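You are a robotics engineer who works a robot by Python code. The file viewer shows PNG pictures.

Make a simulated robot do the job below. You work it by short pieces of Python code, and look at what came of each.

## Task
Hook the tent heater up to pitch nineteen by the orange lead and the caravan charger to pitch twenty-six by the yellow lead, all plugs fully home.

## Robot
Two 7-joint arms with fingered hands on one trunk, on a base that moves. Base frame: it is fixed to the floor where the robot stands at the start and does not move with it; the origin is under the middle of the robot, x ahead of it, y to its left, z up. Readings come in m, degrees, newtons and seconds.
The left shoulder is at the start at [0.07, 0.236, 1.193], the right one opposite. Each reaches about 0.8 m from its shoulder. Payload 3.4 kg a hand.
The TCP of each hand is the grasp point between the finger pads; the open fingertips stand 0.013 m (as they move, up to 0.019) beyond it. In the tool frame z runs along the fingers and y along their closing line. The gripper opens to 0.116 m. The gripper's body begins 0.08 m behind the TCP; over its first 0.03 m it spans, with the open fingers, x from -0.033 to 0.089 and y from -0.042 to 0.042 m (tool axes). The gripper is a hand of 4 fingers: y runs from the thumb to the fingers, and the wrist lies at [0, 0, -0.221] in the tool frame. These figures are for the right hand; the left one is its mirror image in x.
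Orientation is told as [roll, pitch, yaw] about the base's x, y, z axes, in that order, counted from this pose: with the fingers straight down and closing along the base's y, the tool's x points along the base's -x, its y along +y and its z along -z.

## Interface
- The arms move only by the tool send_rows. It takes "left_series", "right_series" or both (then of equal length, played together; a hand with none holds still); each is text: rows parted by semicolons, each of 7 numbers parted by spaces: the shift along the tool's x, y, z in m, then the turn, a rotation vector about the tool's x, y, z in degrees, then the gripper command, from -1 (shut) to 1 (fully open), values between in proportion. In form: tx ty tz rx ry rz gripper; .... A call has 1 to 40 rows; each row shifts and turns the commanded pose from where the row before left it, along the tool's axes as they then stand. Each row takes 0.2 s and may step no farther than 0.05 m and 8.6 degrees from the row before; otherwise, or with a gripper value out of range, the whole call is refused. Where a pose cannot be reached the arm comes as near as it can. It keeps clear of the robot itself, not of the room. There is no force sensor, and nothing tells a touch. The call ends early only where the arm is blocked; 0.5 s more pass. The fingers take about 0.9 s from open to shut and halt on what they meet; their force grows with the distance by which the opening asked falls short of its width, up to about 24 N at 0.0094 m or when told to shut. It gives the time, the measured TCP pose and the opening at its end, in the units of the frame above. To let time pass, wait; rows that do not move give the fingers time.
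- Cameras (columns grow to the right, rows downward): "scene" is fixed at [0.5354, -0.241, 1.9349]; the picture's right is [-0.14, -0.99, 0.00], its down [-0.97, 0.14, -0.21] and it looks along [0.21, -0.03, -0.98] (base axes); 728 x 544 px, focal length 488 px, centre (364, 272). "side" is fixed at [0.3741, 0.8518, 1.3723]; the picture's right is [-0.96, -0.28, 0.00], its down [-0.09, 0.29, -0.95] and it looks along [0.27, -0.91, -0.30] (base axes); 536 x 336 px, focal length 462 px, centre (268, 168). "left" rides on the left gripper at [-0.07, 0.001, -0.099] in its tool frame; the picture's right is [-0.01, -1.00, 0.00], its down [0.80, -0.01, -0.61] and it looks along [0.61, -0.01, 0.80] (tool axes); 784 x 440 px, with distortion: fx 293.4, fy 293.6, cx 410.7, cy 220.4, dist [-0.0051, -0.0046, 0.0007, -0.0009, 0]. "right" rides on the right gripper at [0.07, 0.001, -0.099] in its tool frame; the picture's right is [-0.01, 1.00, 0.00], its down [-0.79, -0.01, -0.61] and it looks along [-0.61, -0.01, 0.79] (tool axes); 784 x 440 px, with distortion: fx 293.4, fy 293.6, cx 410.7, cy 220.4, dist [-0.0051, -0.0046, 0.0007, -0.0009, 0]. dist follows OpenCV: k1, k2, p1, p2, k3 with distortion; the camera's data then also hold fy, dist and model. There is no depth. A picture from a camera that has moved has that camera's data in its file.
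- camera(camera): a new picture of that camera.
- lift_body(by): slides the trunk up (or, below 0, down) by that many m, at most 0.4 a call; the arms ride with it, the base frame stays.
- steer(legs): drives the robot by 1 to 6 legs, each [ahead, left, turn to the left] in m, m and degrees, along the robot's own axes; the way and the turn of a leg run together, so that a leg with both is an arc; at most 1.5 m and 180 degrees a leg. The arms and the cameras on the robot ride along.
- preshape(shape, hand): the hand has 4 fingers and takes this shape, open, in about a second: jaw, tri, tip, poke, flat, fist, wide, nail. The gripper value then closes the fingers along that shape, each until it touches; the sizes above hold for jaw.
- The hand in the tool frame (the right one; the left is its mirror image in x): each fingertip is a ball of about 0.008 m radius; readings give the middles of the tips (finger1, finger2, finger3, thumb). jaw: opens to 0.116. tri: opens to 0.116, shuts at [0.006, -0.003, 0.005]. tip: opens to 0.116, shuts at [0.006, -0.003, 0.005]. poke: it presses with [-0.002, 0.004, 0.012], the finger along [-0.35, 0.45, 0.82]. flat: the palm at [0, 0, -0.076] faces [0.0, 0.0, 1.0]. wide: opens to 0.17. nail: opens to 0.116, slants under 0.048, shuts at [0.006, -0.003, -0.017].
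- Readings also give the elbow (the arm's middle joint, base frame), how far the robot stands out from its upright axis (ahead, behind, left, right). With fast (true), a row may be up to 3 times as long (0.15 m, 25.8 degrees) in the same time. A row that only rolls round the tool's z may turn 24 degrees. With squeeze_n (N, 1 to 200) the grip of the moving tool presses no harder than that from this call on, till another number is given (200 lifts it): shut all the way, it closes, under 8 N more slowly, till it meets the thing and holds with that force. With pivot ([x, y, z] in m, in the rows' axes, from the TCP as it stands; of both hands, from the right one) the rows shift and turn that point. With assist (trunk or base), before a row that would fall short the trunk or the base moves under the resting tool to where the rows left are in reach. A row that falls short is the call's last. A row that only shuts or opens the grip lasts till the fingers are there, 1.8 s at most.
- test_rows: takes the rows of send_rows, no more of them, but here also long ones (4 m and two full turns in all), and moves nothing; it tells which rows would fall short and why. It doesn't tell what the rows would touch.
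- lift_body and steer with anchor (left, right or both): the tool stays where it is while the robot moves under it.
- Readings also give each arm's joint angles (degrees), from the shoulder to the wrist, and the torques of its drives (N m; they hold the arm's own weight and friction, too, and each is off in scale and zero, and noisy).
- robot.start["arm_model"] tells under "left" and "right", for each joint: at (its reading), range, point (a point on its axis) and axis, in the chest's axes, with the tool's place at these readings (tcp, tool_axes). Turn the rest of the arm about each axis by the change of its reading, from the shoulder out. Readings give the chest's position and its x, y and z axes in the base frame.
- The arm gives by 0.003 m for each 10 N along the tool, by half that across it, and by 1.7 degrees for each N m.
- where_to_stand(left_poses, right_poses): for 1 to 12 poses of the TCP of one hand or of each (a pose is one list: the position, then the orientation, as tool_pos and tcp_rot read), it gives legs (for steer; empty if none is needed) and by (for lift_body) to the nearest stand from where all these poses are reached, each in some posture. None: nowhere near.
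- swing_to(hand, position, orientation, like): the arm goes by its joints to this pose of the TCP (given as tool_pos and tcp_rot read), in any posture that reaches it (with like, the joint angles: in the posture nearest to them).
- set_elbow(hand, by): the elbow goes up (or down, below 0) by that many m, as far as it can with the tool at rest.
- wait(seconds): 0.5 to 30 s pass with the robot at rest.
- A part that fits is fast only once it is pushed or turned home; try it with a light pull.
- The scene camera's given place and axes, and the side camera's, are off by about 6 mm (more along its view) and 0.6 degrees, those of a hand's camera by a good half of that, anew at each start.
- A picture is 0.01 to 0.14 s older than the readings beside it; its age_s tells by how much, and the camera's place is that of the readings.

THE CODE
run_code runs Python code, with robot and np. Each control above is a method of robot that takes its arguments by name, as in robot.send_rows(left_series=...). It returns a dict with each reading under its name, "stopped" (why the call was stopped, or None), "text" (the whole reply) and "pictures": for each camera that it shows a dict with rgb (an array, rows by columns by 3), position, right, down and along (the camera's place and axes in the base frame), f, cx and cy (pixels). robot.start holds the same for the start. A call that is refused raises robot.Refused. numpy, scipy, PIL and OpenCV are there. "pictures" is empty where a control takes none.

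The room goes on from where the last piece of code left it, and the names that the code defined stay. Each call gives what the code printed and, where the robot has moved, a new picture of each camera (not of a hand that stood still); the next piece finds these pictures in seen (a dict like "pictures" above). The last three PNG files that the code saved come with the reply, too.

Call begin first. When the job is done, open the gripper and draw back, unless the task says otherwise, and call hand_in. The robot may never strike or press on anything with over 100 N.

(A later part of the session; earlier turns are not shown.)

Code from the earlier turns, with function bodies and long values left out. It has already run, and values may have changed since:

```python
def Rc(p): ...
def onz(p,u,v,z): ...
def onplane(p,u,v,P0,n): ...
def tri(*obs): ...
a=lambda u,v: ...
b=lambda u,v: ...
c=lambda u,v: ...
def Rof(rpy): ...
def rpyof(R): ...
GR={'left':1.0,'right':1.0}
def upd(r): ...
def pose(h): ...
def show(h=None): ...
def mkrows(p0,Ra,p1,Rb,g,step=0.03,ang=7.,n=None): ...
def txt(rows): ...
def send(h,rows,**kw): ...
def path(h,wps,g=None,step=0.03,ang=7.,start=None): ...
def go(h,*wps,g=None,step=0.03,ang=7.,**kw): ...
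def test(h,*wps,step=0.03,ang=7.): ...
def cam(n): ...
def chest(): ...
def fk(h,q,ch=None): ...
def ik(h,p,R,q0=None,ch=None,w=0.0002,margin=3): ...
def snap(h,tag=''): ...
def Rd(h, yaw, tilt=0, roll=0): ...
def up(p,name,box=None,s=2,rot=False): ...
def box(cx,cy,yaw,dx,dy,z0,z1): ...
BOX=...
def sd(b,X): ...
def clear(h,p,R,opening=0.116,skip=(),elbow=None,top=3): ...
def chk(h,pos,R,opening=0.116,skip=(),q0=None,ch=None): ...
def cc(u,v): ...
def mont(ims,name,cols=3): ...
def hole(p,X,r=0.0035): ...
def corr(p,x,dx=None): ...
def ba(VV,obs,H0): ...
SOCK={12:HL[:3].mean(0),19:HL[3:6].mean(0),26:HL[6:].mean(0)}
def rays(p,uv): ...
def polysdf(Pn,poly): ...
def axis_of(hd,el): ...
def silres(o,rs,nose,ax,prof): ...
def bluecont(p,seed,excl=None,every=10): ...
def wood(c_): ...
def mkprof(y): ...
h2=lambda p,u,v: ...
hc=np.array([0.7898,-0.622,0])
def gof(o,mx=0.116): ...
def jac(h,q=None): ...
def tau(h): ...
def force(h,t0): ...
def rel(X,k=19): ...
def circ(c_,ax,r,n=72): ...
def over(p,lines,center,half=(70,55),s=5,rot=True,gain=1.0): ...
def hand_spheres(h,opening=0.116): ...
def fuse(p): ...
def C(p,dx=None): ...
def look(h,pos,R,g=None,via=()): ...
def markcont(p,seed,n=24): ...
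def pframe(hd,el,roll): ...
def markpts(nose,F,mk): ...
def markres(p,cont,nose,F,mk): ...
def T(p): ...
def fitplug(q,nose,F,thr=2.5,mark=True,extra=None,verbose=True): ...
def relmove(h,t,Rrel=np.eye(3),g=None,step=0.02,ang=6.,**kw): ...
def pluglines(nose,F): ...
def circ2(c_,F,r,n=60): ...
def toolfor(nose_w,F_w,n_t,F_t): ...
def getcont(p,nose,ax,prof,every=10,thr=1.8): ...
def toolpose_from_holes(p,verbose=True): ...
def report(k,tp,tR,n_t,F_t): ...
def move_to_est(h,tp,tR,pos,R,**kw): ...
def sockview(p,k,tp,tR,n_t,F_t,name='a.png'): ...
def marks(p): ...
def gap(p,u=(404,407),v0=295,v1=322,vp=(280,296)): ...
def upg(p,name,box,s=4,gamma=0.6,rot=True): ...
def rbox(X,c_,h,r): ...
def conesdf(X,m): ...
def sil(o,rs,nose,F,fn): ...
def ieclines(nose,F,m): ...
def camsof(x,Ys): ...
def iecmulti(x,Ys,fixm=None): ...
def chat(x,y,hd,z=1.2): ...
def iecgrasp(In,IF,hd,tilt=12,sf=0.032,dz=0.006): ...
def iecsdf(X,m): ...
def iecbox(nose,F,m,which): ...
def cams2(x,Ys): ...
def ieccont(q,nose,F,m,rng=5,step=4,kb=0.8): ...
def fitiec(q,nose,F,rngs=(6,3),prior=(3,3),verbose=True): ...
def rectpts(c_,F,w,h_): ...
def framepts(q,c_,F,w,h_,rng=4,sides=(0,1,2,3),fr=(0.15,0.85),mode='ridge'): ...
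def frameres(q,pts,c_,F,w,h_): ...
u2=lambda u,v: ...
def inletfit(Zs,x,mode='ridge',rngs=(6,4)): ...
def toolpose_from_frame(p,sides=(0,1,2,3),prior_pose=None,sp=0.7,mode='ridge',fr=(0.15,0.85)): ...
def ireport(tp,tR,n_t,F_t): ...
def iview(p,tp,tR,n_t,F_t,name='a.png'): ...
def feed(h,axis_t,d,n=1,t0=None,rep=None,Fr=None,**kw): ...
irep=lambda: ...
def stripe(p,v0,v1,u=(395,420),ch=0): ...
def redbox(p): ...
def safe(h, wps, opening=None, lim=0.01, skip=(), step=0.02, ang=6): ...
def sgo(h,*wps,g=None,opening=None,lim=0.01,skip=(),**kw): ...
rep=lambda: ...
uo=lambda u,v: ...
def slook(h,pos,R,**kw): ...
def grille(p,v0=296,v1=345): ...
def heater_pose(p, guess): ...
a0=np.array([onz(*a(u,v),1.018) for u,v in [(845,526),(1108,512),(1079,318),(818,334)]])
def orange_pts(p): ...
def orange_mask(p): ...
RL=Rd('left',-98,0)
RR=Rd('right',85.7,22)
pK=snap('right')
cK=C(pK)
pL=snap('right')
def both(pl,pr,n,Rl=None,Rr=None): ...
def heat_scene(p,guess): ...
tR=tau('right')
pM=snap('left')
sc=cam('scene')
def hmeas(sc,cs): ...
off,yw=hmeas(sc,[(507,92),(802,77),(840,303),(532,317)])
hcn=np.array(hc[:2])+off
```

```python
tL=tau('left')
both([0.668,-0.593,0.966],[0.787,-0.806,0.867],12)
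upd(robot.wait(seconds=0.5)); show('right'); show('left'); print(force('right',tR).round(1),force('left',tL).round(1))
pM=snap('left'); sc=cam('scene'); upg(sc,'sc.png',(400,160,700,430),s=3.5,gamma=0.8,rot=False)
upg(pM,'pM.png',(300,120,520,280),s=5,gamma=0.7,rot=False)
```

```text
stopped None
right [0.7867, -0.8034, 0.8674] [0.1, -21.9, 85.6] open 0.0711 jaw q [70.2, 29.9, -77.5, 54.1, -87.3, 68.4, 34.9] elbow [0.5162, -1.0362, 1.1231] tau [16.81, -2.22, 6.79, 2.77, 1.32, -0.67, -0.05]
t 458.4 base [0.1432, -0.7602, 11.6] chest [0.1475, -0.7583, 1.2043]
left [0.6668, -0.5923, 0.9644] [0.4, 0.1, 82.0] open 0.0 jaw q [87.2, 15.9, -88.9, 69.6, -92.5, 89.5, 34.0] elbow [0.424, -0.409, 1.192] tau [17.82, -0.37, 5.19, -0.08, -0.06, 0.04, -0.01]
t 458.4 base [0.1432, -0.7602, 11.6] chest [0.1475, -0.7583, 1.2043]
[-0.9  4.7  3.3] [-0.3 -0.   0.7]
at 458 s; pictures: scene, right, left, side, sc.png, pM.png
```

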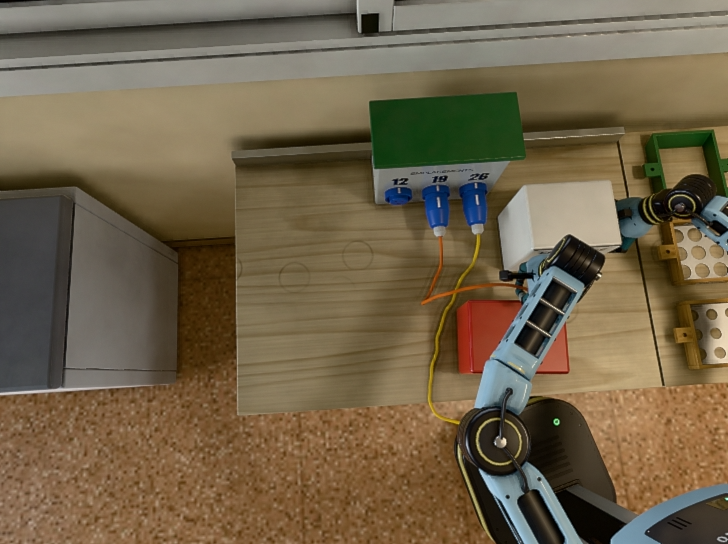

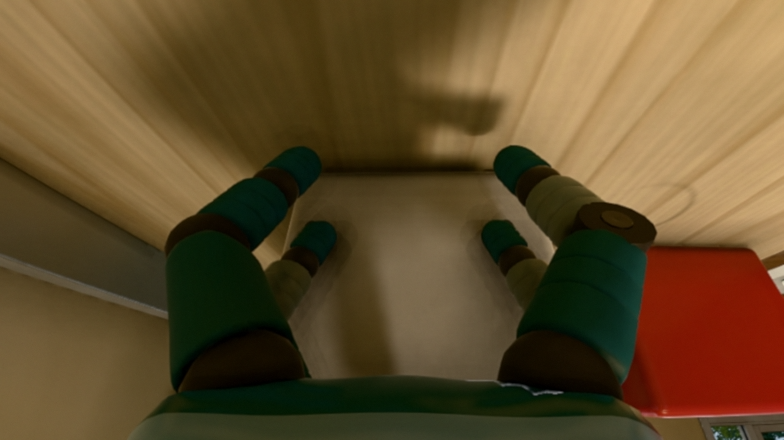

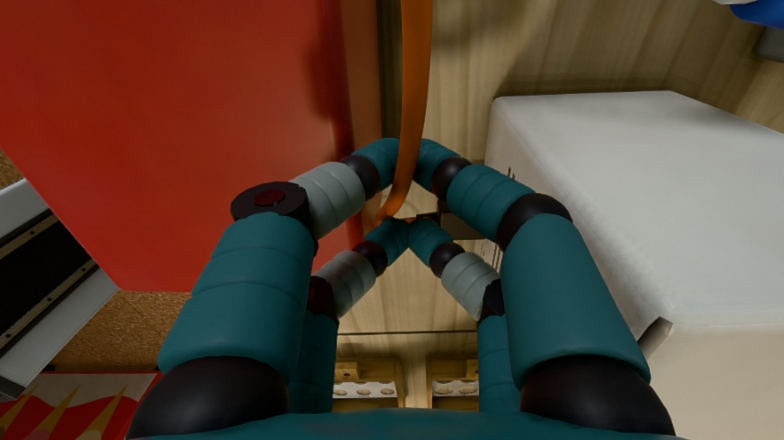

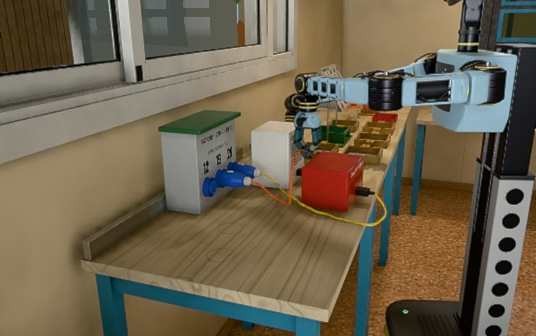

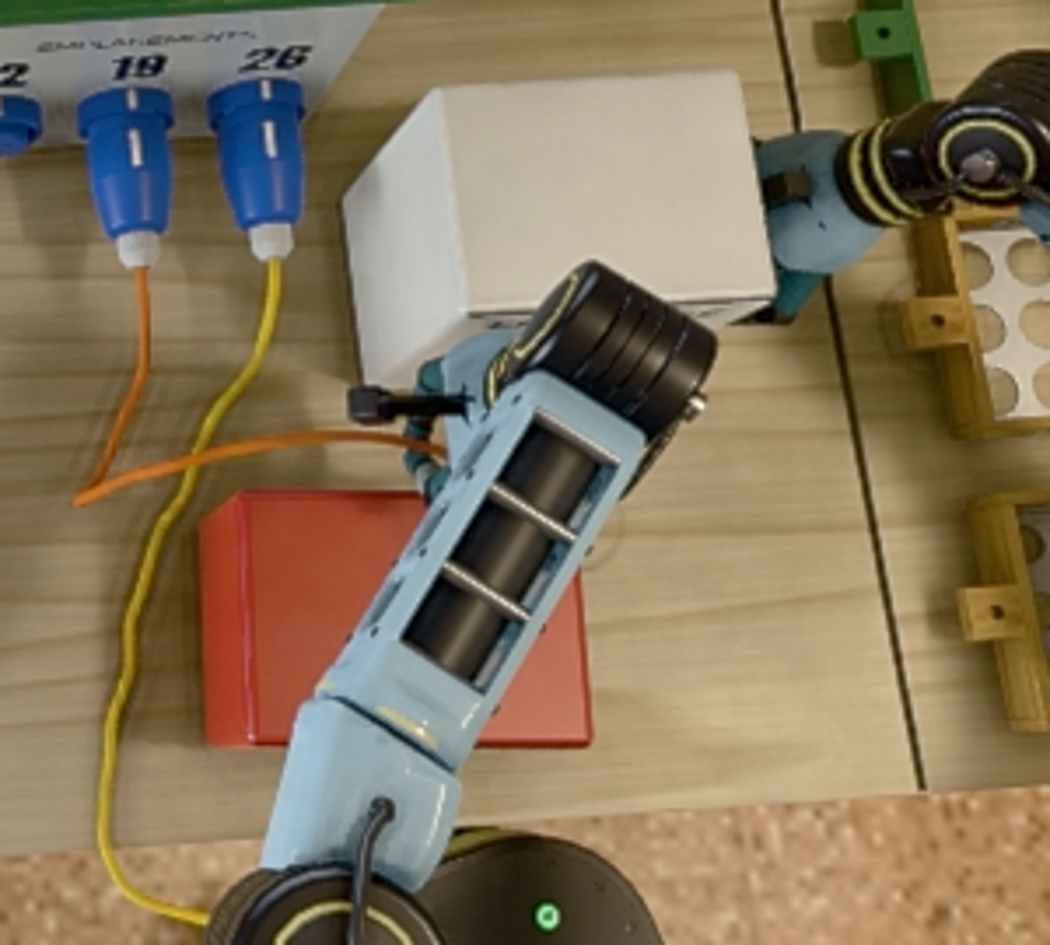

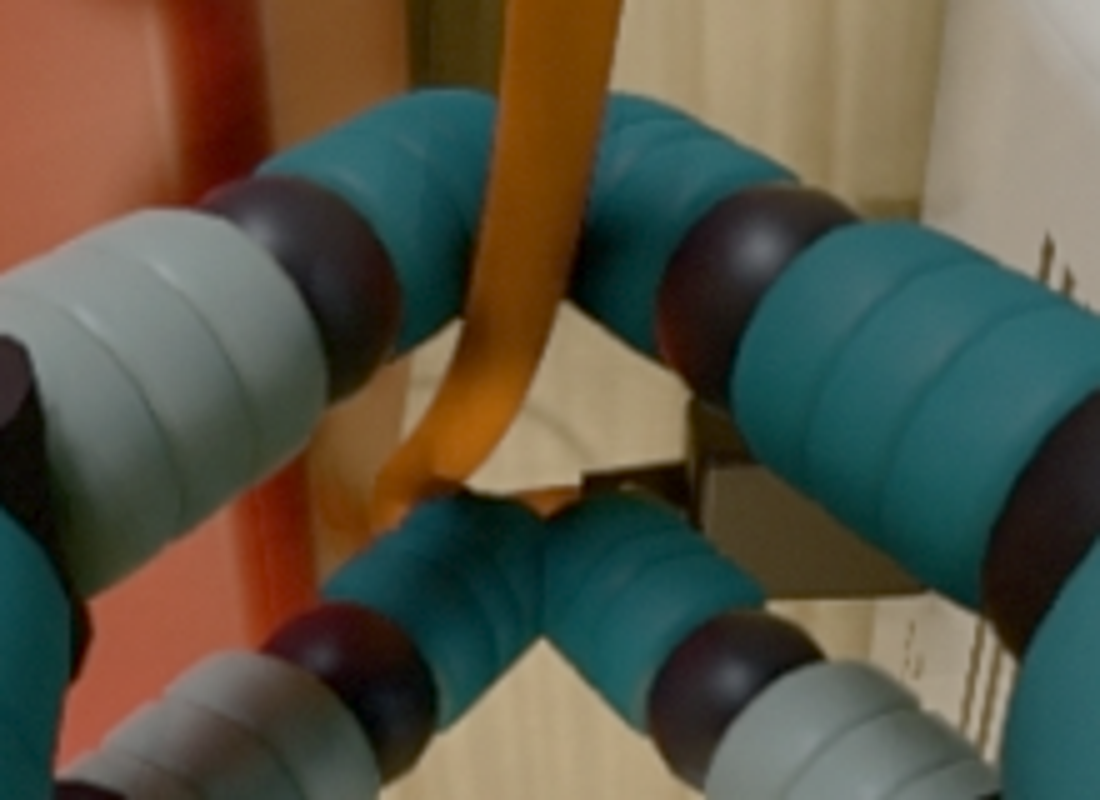

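```python
off,yw=hmeas(sc,[(437,87),(737,72),(776,298),(468,313)])
hcn=np.array(hc[:2])+off
BOX['heater']=box(hcn[0]+0.004,hcn[1]+0.02,yw,0.138,0.178,0.819,1.021)
chk('left',[0.672,-0.568,0.963],RL,0.0)
both([0.672,-0.568,0.963],[0.791,-0.784,0.867],8)
upd(robot.wait(seconds=0.5)); show('right'); show('left'); print(force('right',tR).round(1),force('left',tL).round(1))
pM=snap('left'); sc=cam('scene'); upg(sc,'sc.png',(400,160,700,430),s=3.5,gamma=0.8,rot=False)
upg(pM,'pM.png',(300,0,784,280),s=2.5,gamma=0.7,rot=False)
```

```text
offset [ 0.003  -0.0648] yaw -4.7 -5.1
[ 0.672 -0.568  0.963] [ 87.  18. -89.  68. -93.  89.  30.] 0.0 0.0 el [ 0.42 -0.4   1.19] [(0.009, 'charger', 'tip'), (0.011, 'heater', 'fing'), (0.114, 'yplug', 'fing')]
stopped None
right [0.7905, -0.784, 0.8681] [-0.1, -22.0, 85.2] open 0.0714 jaw q [70.9, 25.8, -77.7, 49.9, -87.6, 68.2, 35.1] elbow [0.5206, -1.0169, 1.1253] tau [16.74, -1.83, 6.31, 2.7, 1.09, -0.65, -0.19]
t 461.1 base [0.1432, -0.7603, 11.6] chest [0.1473, -0.7581, 1.2044]
left [0.6719, -0.5691, 0.9629] [0.4, 0.1, 82.0] open 0.0 jaw q [87.1, 18.3, -88.9, 68.8, -92.5, 89.3, 30.8] elbow [0.4121, -0.3993, 1.1912] tau [18.66, -0.14, 5.44, -0.11, -0.16, 0.07, 0.02]
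t 461.1 base [0.1432, -0.7603, 11.6] chest [0.1473, -0.7581, 1.2044]
[-0.6  4.1  2.8] [-0.1  0.4  2.1]
at 461 s; pictures: scene, right, left, side, sc.png, pM.png
```

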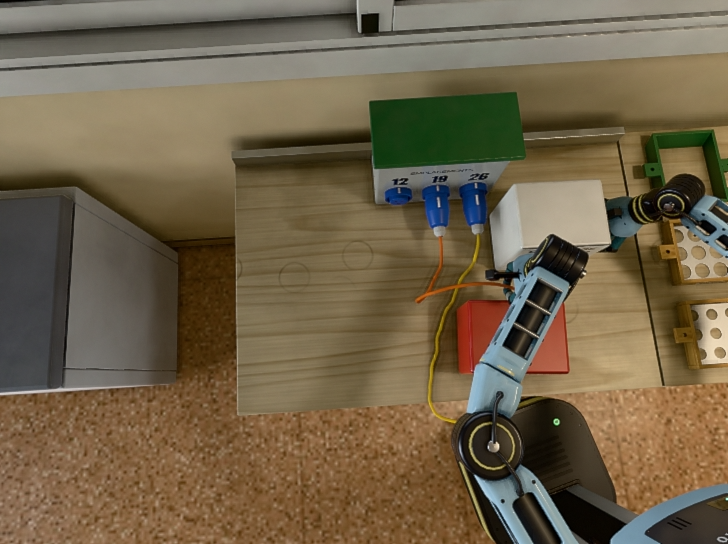

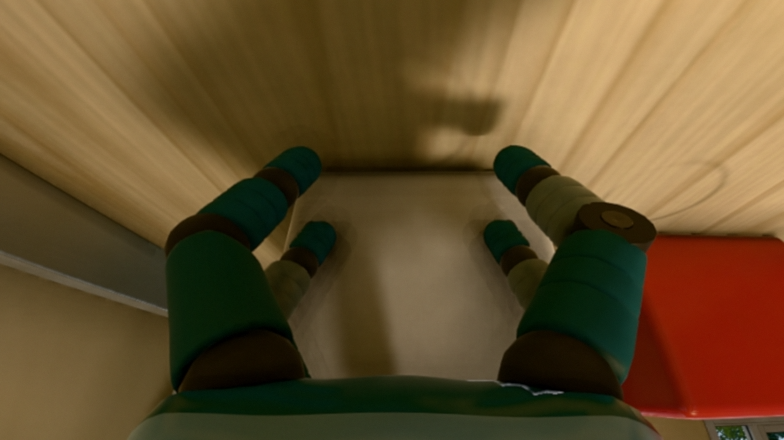

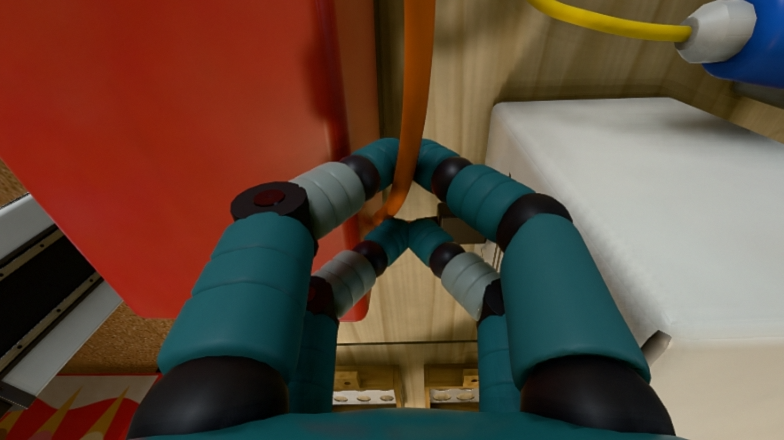

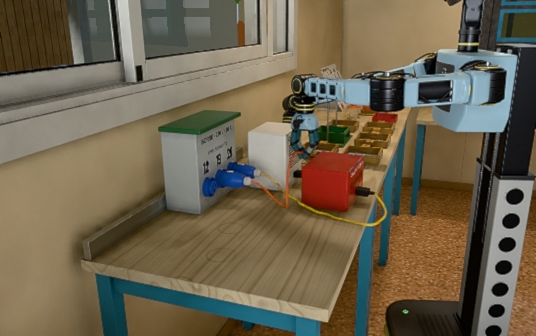

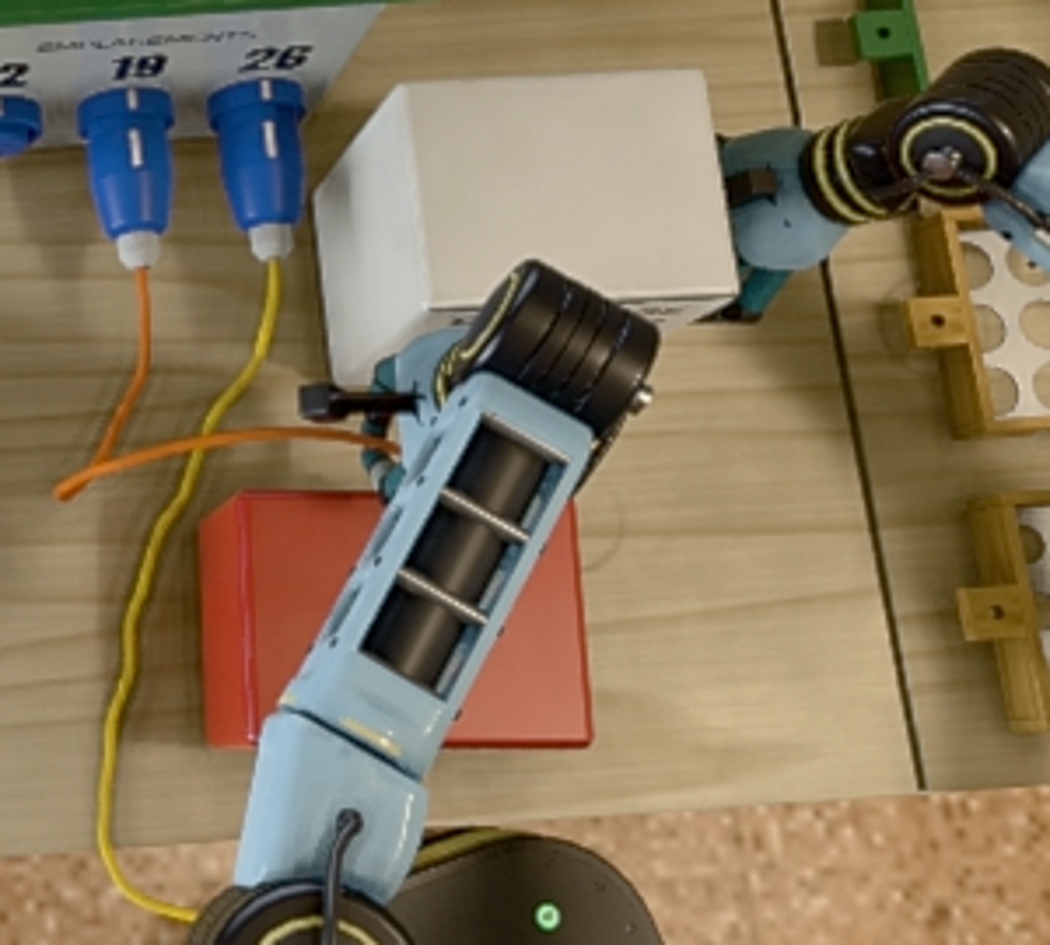

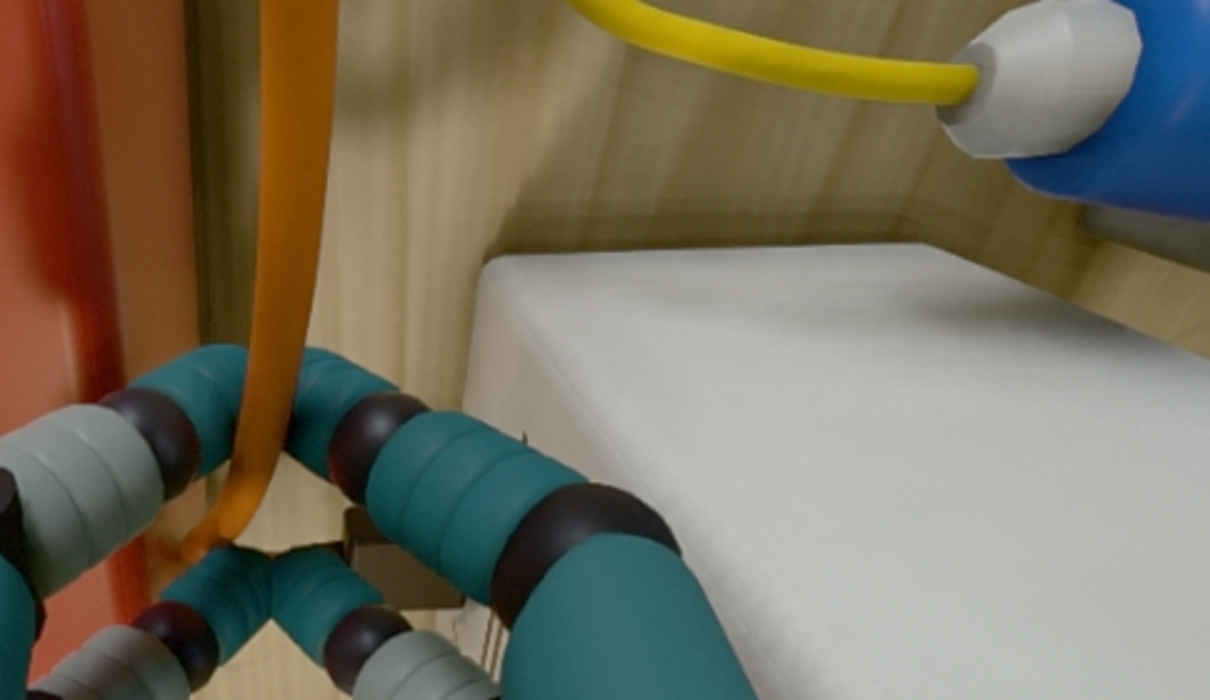

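```python
off,yw=hmeas(sc,[(400,85),(701,70),(738,295),(431,309)])
hcn=np.array(hc[:2])+off; print(hcn)
cM=C(pM)
print('heater left-bottom edge',[onz(cM,300+u/2.5,v/2.5,0.823).round(4) for u,v in ((500,256),(700,248),(920,243))])
print('yellow tail',onz(cM,300+972/2.5,84/2.5,0.894).round(4))
print(SOCK)
```

```text
offset [ 0.0075 -0.0445] yaw -4.6 -5.2
[ 0.7973 -0.6665]
heater left-bottom edge [array([ 0.7414, -0.5747,  0.823 ]), array([ 0.8025, -0.5793,  0.823 ]), array([ 0.8699, -0.5852,  0.823 ])]
yellow tail [ 0.8116 -0.5304  0.894 ]
{12: array([ 0.9075, -0.3658,  0.8941]), 19: array([ 0.9017, -0.4507,  0.8939]), 26: array([ 0.8956, -0.5353,  0.8939])}
at 461 s; pictures: none, as the robot has not moved
```

```python
both([0.675,-0.554,0.961],[0.7905,-0.768,0.868],8)
upd(robot.wait(seconds=0.5)); show('right'); show('left'); print(force('right',tR).round(1),force('left',tL).round(1))
BOX['heater']=box(hcn[0],hcn[1]+0.016,yw,0.138,0.178,0.819,1.021)
go('right',([0.788,-0.80,0.875],RR),step=0.01)
sgo('right',([0.775,-0.84,0.96],RR),([0.75,-0.88,1.06],RR),step=0.025)
pM=snap('left'); sc=cam('scene'); upg(sc,'sc.png',(400,160,700,430),s=3.5,gamma=0.8,rot=False)
upg(pM,'pM.png',(300,0,784,280),s=2.5,gamma=0.7,rot=False)
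```

```text
stopped None
right [0.7926, -0.7696, 0.8659] [0.0, -21.9, 85.2] open 0.0712 jaw q [71.2, 23.1, -77.9, 47.4, -88.0, 67.9, 35.5] elbow [0.5221, -1.0025, 1.1246] tau [16.62, -3.21, 6.14, 3.39, 1.46, -0.55, -0.17]
t 463.9 base [0.1432, -0.7603, 11.6] chest [0.1475, -0.7583, 1.2043]
left [0.6753, -0.5533, 0.9614] [0.4, 0.1, 82.0] open 0.0 jaw q [87.0, 19.5, -88.9, 67.9, -92.5, 89.1, 28.7] elbow [0.4118, -0.3942, 1.1892] tau [18.59, 0.14, 5.18, 0.01, -0.15, 0.03, 0.01]
t 463.9 base [0.1432, -0.7603, 11.6] chest [0.1475, -0.7583, 1.2043]
[-1.9  5.6  3. ] [-0.   0.5  1.7]
worst (0.04, 'heater', 'tip', array([ 0.784, -0.808,  0.897])) q [ 85.  50. -71.  77. -81.  89.  44.]
at 467 s; pictures: scene, right, left, side, sc.png, pM.png
```

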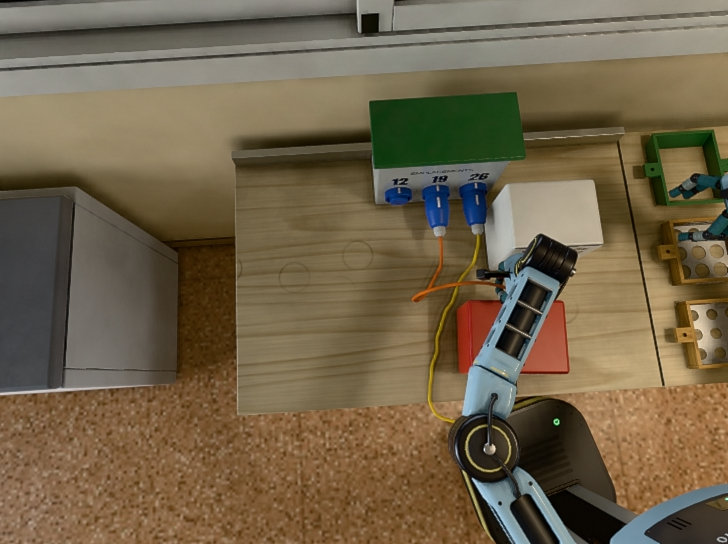

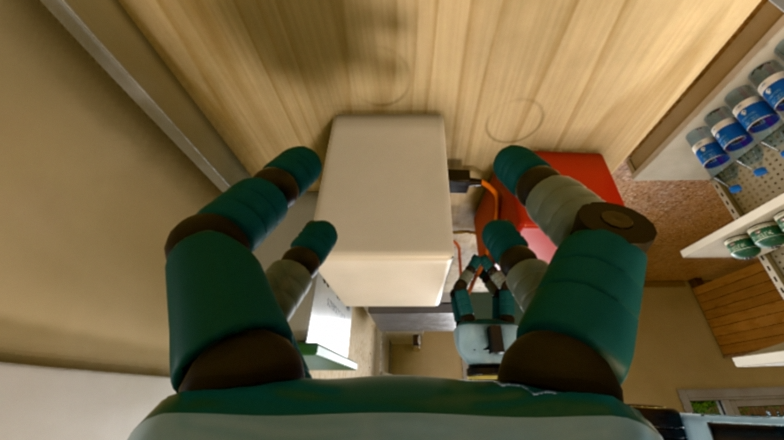

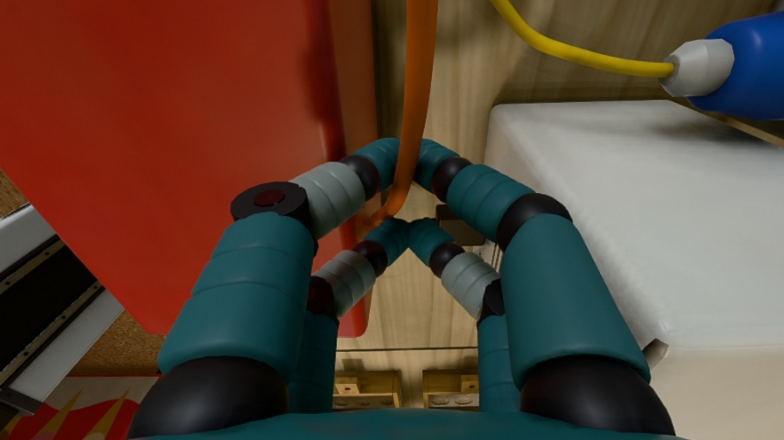

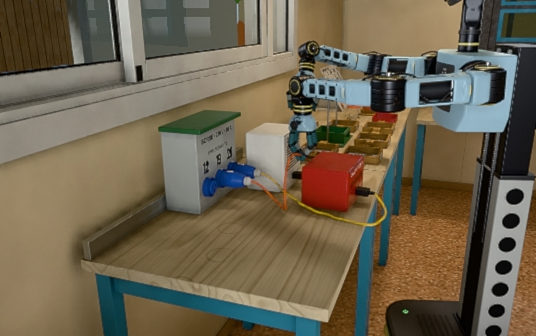

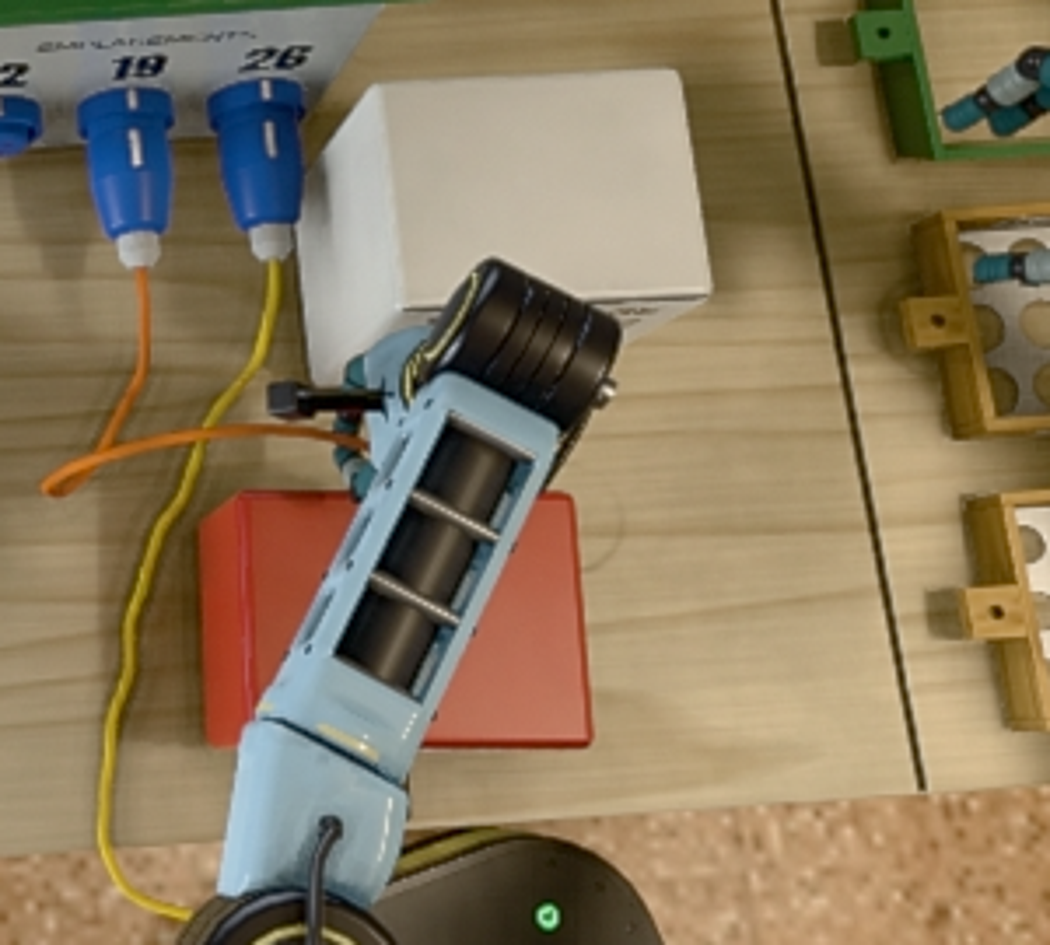

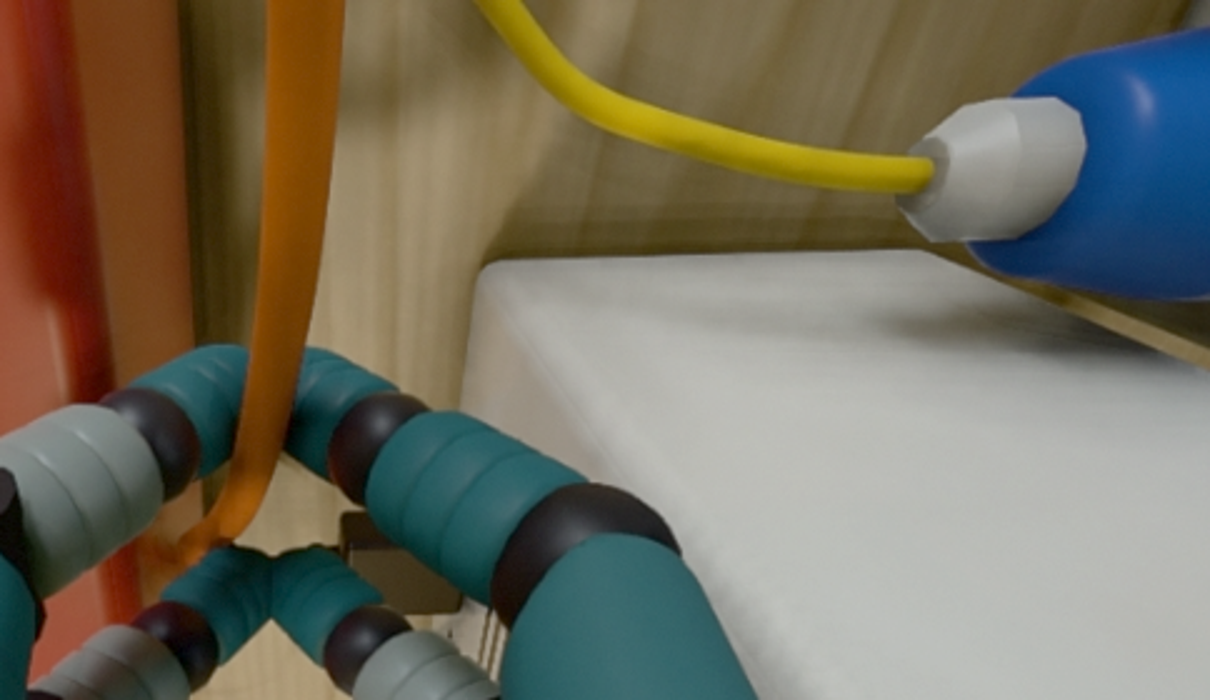

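```python
off,yw=hmeas(sc,[(375,84),(677,69),(712,292),(405,307)])
hcn=np.array(hc[:2])+off
BOX['heater']=box(hcn[0],hcn[1],yw,0.138,0.178,0.819,1.021)
cM=C(pM)
print('heater left-bottom edge',[onz(cM,300+u/2.5,v/2.5,0.823).round(4) for u,v in ((500,260),(700,253),(920,249))])
for p in ([0.675,-0.553,0.961],[0.682,-0.535,0.953],[0.688,-0.526,0.94],[0.692,-0.52,0.925]):
    print(p,np.linalg.norm(np.array(p)-[0.667,-0.64,0.86]).round(3),clear('left',np.array(p),RL,0.0),clear('left',np.array(p),RL,0.018))
```

```text
offset [ 0.0105 -0.0307] yaw -4.8 -5.1
heater left-bottom edge [array([ 0.7443, -0.559 ,  0.823 ]), array([ 0.8051, -0.5638,  0.823 ]), array([ 0.8724, -0.5699,  0.823 ])]
[0.675, -0.553, 0.961] 0.134 [(0.009, 'charger', 'tip'), (0.011, 'heater', 'fing'), (0.111, 'yplug', 'fing')] [(0.001, 'charger', 'tip'), (0.011, 'heater', 'fing'), (0.11, 'yplug', 'tip')]
[0.682, -0.535, 0.953] 0.141 [(0.006, 'heater', 'fing'), (0.013, 'charger', 'tip'), (0.101, 'yplug', 'fing')] [(0.004, 'charger', 'tip'), (0.006, 'heater', 'fing'), (0.101, 'yplug', 'fing')]
[0.688, -0.526, 0.94] 0.141 [(0.002, 'heater', 'fing'), (0.013, 'charger', 'fing'), (0.088, 'yplug', 'fing')] [(0.002, 'heater', 'fing'), (0.005, 'charger', 'fing'), (0.088, 'yplug', 'fing')]
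[0.692, -0.52, 0.925] 0.139 [(0.003, 'heater', 'fing'), (0.005, 'charger', 'fing'), (0.077, 'yplug', 'fing')] [(0.003, 'heater', 'fing'), (0.005, 'charger', 'fing'), (0.077, 'yplug', 'fing')]
at 467 s; pictures: none, as the robot has not moved
```

```python
sgo('left',([0.681,-0.545,0.957],RL),step=0.005,lim=0.003,opening=0.0)
send('left',[[0,0,0,0,0,0,gof(o)] for o in (0.006,0.012,0.016,0.016,0.016)],squeeze_n=200)
upd(robot.wait(seconds=0.7)); pM=snap('left'); show('left')
upg(pM,'pM.png',(250,0,650,280),s=2.5,gamma=0.7,rot=False)
```

```text
worst (0.006, 'heater', 'fing', array([ 0.681, -0.545,  0.957])) q [ 87.  19. -89.  65. -93.  88.  26.]
left [0.6802, -0.5452, 0.9566] [-0.1, 0.0, 82.0] open 0.0159 jaw q [86.6, 19.6, -89.0, 66.4, -92.9, 88.3, 27.1] elbow [0.4133, -0.3939, 1.1903] tau [18.69, 0.32, 5.31, -0.33, -0.25, 0.12, -0.03]
t 471.5 base [0.1432, -0.7603, 11.6] chest [0.1477, -0.7575, 1.2036]
at 472 s; pictures: scene, left, side, pM.png
```

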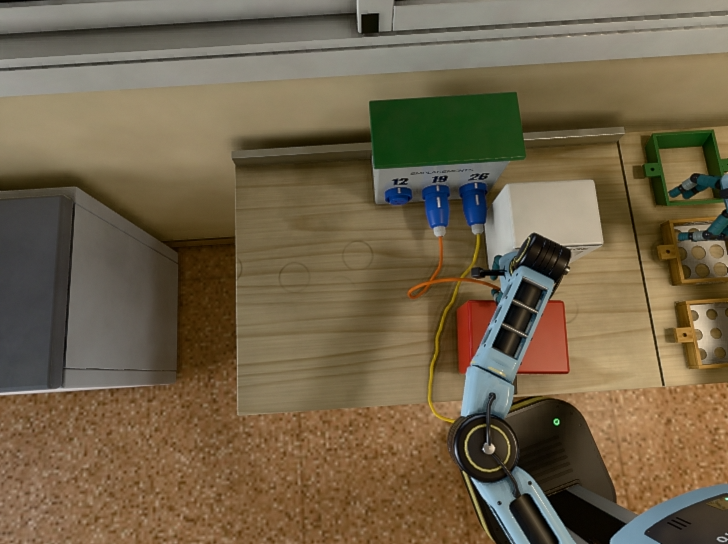

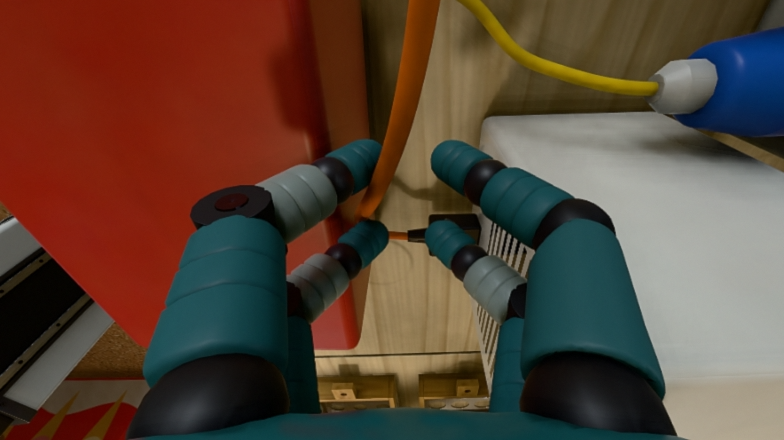

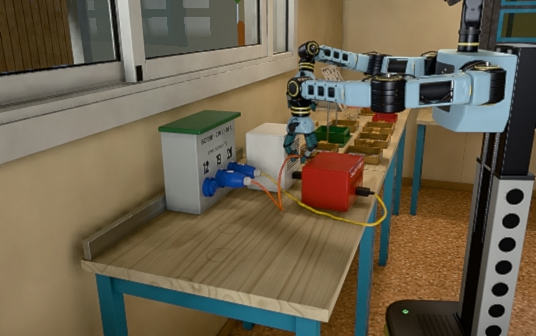

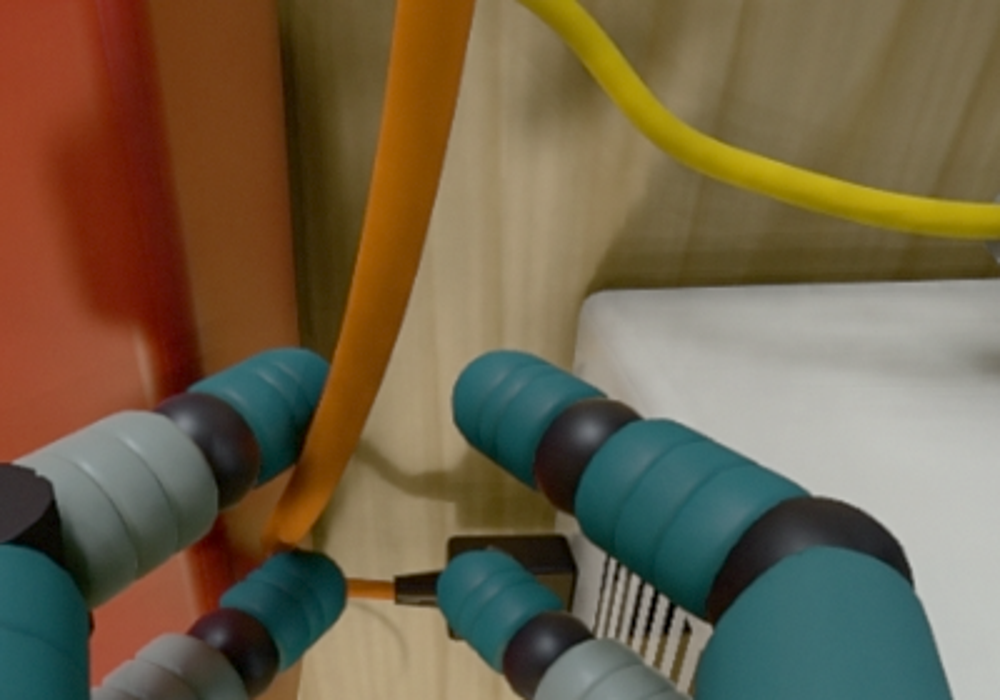

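```python
sgo('left',([0.679,-0.557,0.962],RL),([0.675,-0.562,0.972],RL),step=0.005,lim=0.002,opening=0.016)
for o in (0.03,0.045): print(clear('left',np.array([0.673,-0.562,0.972]),RL,o))
p,R=pose('left')
send('left',[[0,0,0,0,0,0,gof(o)] for o in (0.024,0.032,0.04,0.04,0.04)])
upd(robot.wait(seconds=0.7)); pM=snap('left'); show('left')
upg(pM,'pM.png',(250,0,650,280),s=2.5,gamma=0.7,rot=False)
```

```text
worst (0.005, 'charger', 'tip', array([ 0.68 , -0.548,  0.958])) q [ 88.  18. -88.  67. -92.  90.  29.]
[(0.007, 'charger', 'tip'), (0.012, 'heater', 'fing'), (0.109, 'yplug', 'tip')]
[(0.007, 'charger', 'tip'), (0.012, 'heater', 'fing'), (0.102, 'yplug', 'tip')]
left [0.6768, -0.5614, 0.9718] [0.0, 0.0, 81.9] open 0.04 jaw q [87.9, 18.6, -88.3, 68.2, -92.3, 89.9, 29.8] elbow [0.4128, -0.3977, 1.1962] tau [17.87, -0.11, 5.45, -0.03, -0.06, 0.02, -0.01]
t 476.3 base [0.1432, -0.7603, 11.6] chest [0.1476, -0.7573, 1.2036]
at 476 s; pictures: scene, left, side, pM.png
```

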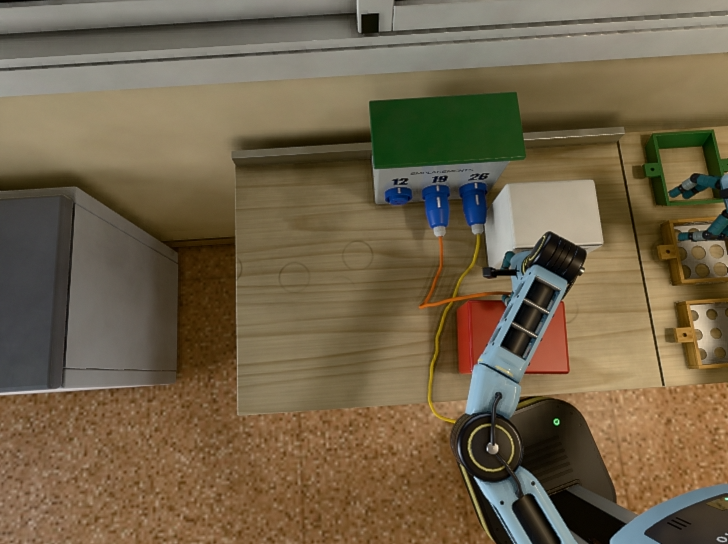

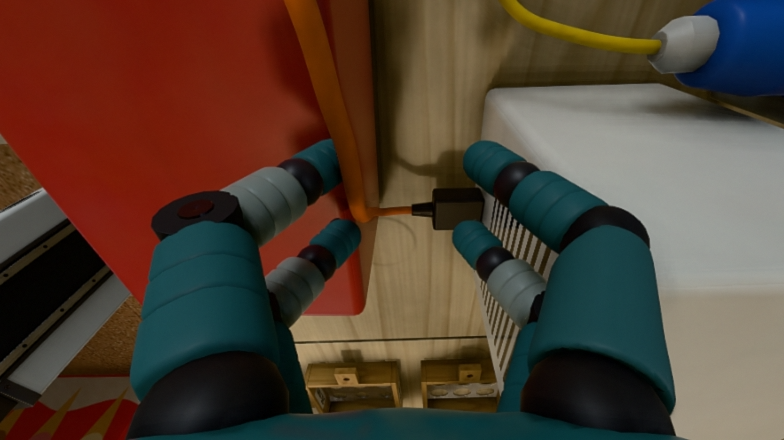

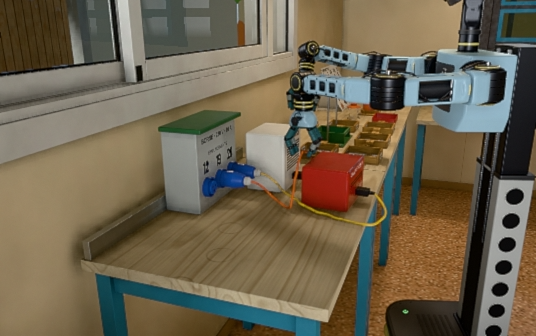

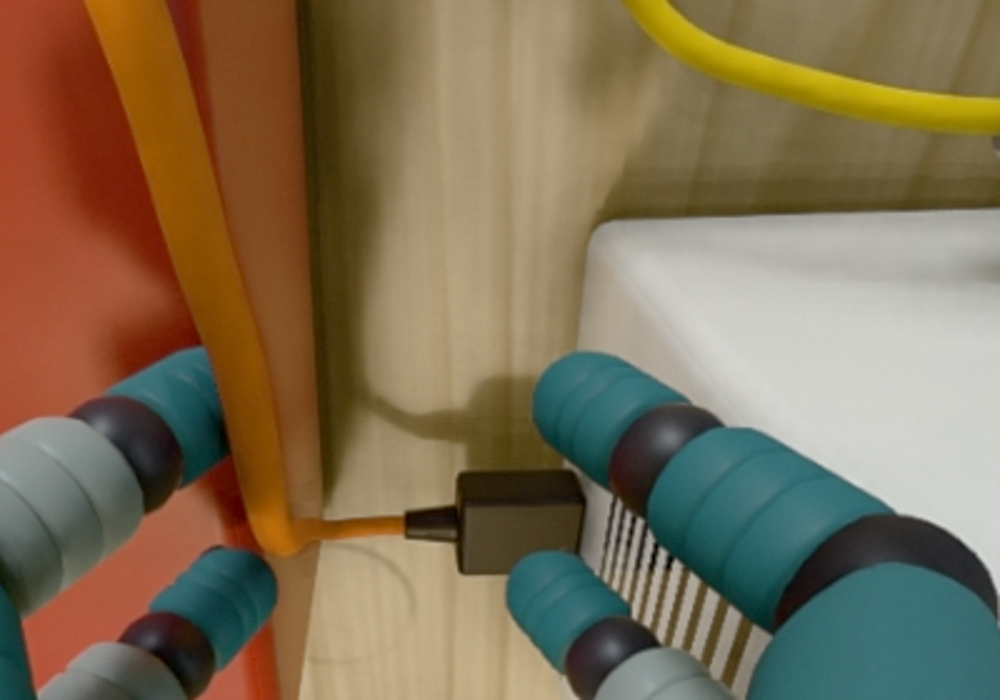

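```python
sgo('left',([0.672,-0.562,0.973],RL),g=gof(0.065),step=0.002,lim=0.004,opening=0.065)
upd(robot.wait(seconds=0.7)); pM=snap('left'); show('left')
upg(pM,'pM.png',(200,0,650,280),s=2.5,gamma=0.7,rot=False)
```

```text
worst (0.007, 'charger', 'tip', array([ 0.676, -0.562,  0.972])) q [ 88.  19. -88.  68. -92.  90.  30.]
left [0.6715, -0.5626, 0.9738] [0.0, 0.0, 81.9] open 0.0645 jaw q [88.0, 19.5, -88.3, 70.0, -92.2, 90.1, 30.7] elbow [0.4128, -0.3959, 1.1948] tau [17.5, -0.47, 5.19, 0.04, -0.06, 0.05, 0.02]
t 478.0 base [0.1432, -0.7602, 11.6] chest [0.1476, -0.7573, 1.2037]
at 478 s; pictures: scene, left, side, pM.png
```

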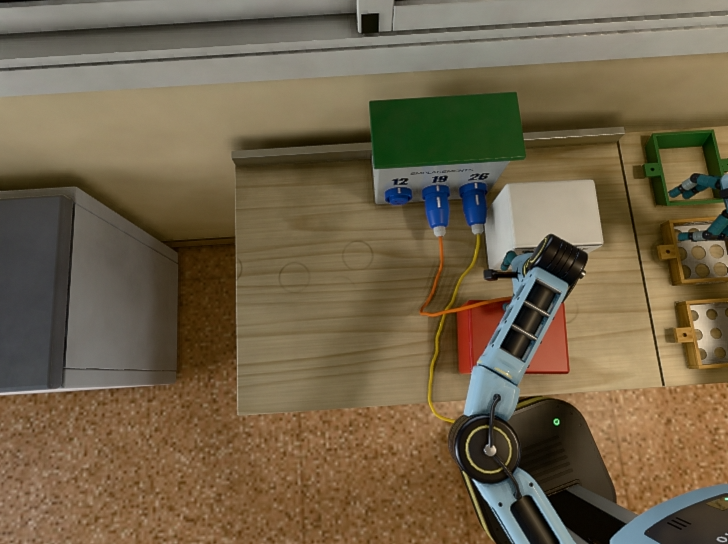

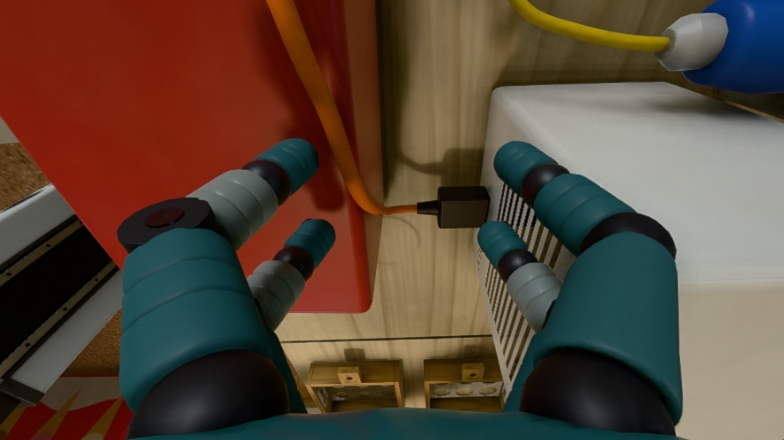

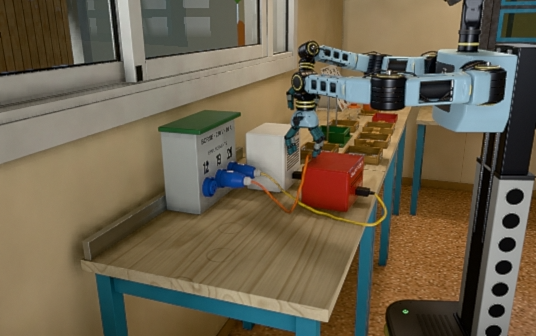

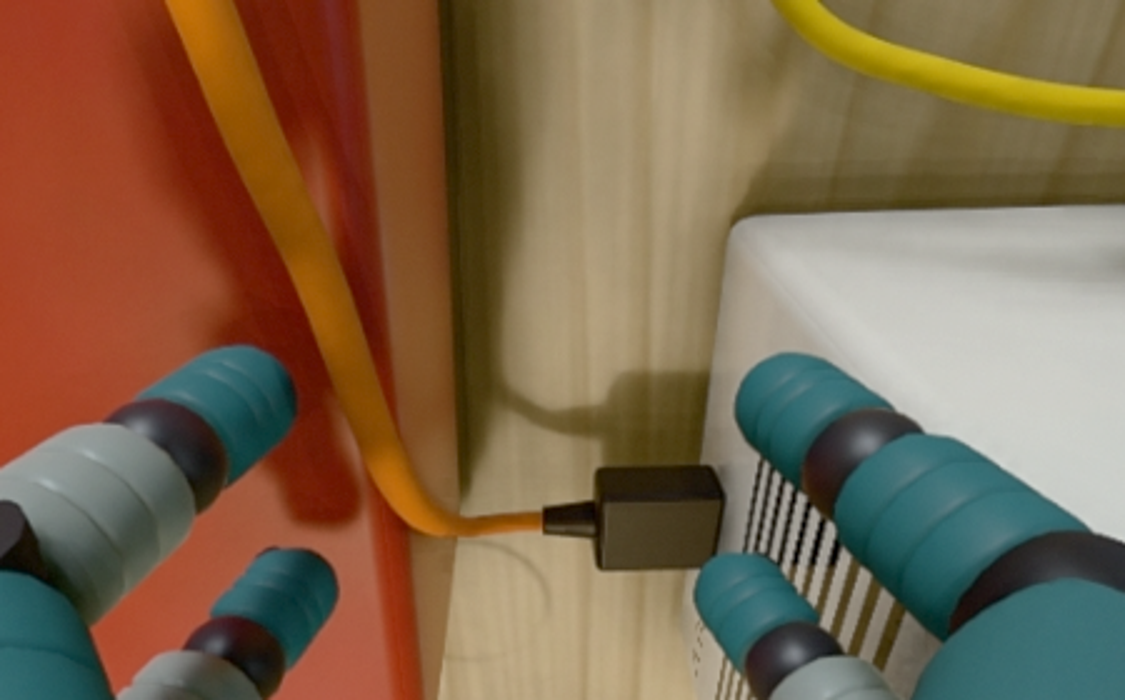

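```python
sgo('left',([0.668,-0.555,1.02],RL),step=0.012,lim=0.004)
sgo('left',([0.62,-0.40,1.04],RL),step=0.025,lim=0.004)
upd(robot.wait(seconds=0.5)); pN=snap('left'); show('left')
sc=cam('scene'); upg(sc,'sc.png',(380,160,680,430),s=3.5,gamma=0.8,rot=False)
sd_=cam('side'); upg(sd_,'sd.png',(180,100,400,250),s=5,gamma=0.8,rot=False)
```

```text
worst (0.013, 'heater', 'fing', array([ 0.671, -0.561,  0.985])) q [ 92.  20. -86.  70. -90.  95.  30.]
worst (0.04, 'heater', 'fing', array([ 0.656, -0.516,  1.024])) q [ 93.  45. -85.  82. -89.  98.  17.]
left [0.6209, -0.3986, 1.0401] [0.0, 0.0, 81.9] open 0.0646 jaw q [92.9, 46.2, -83.9, 83.0, -89.0, 98.1, 17.3] elbow [0.3305, -0.2947, 1.2194] tau [15.81, -0.54, 5.69, -0.41, -0.02, 0.03, 0.0]
t 481.8 base [0.1432, -0.7602, 11.6] chest [0.1472, -0.7565, 1.2037]
at 482 s; pictures: scene, left, side, sc.png, sd.png
```

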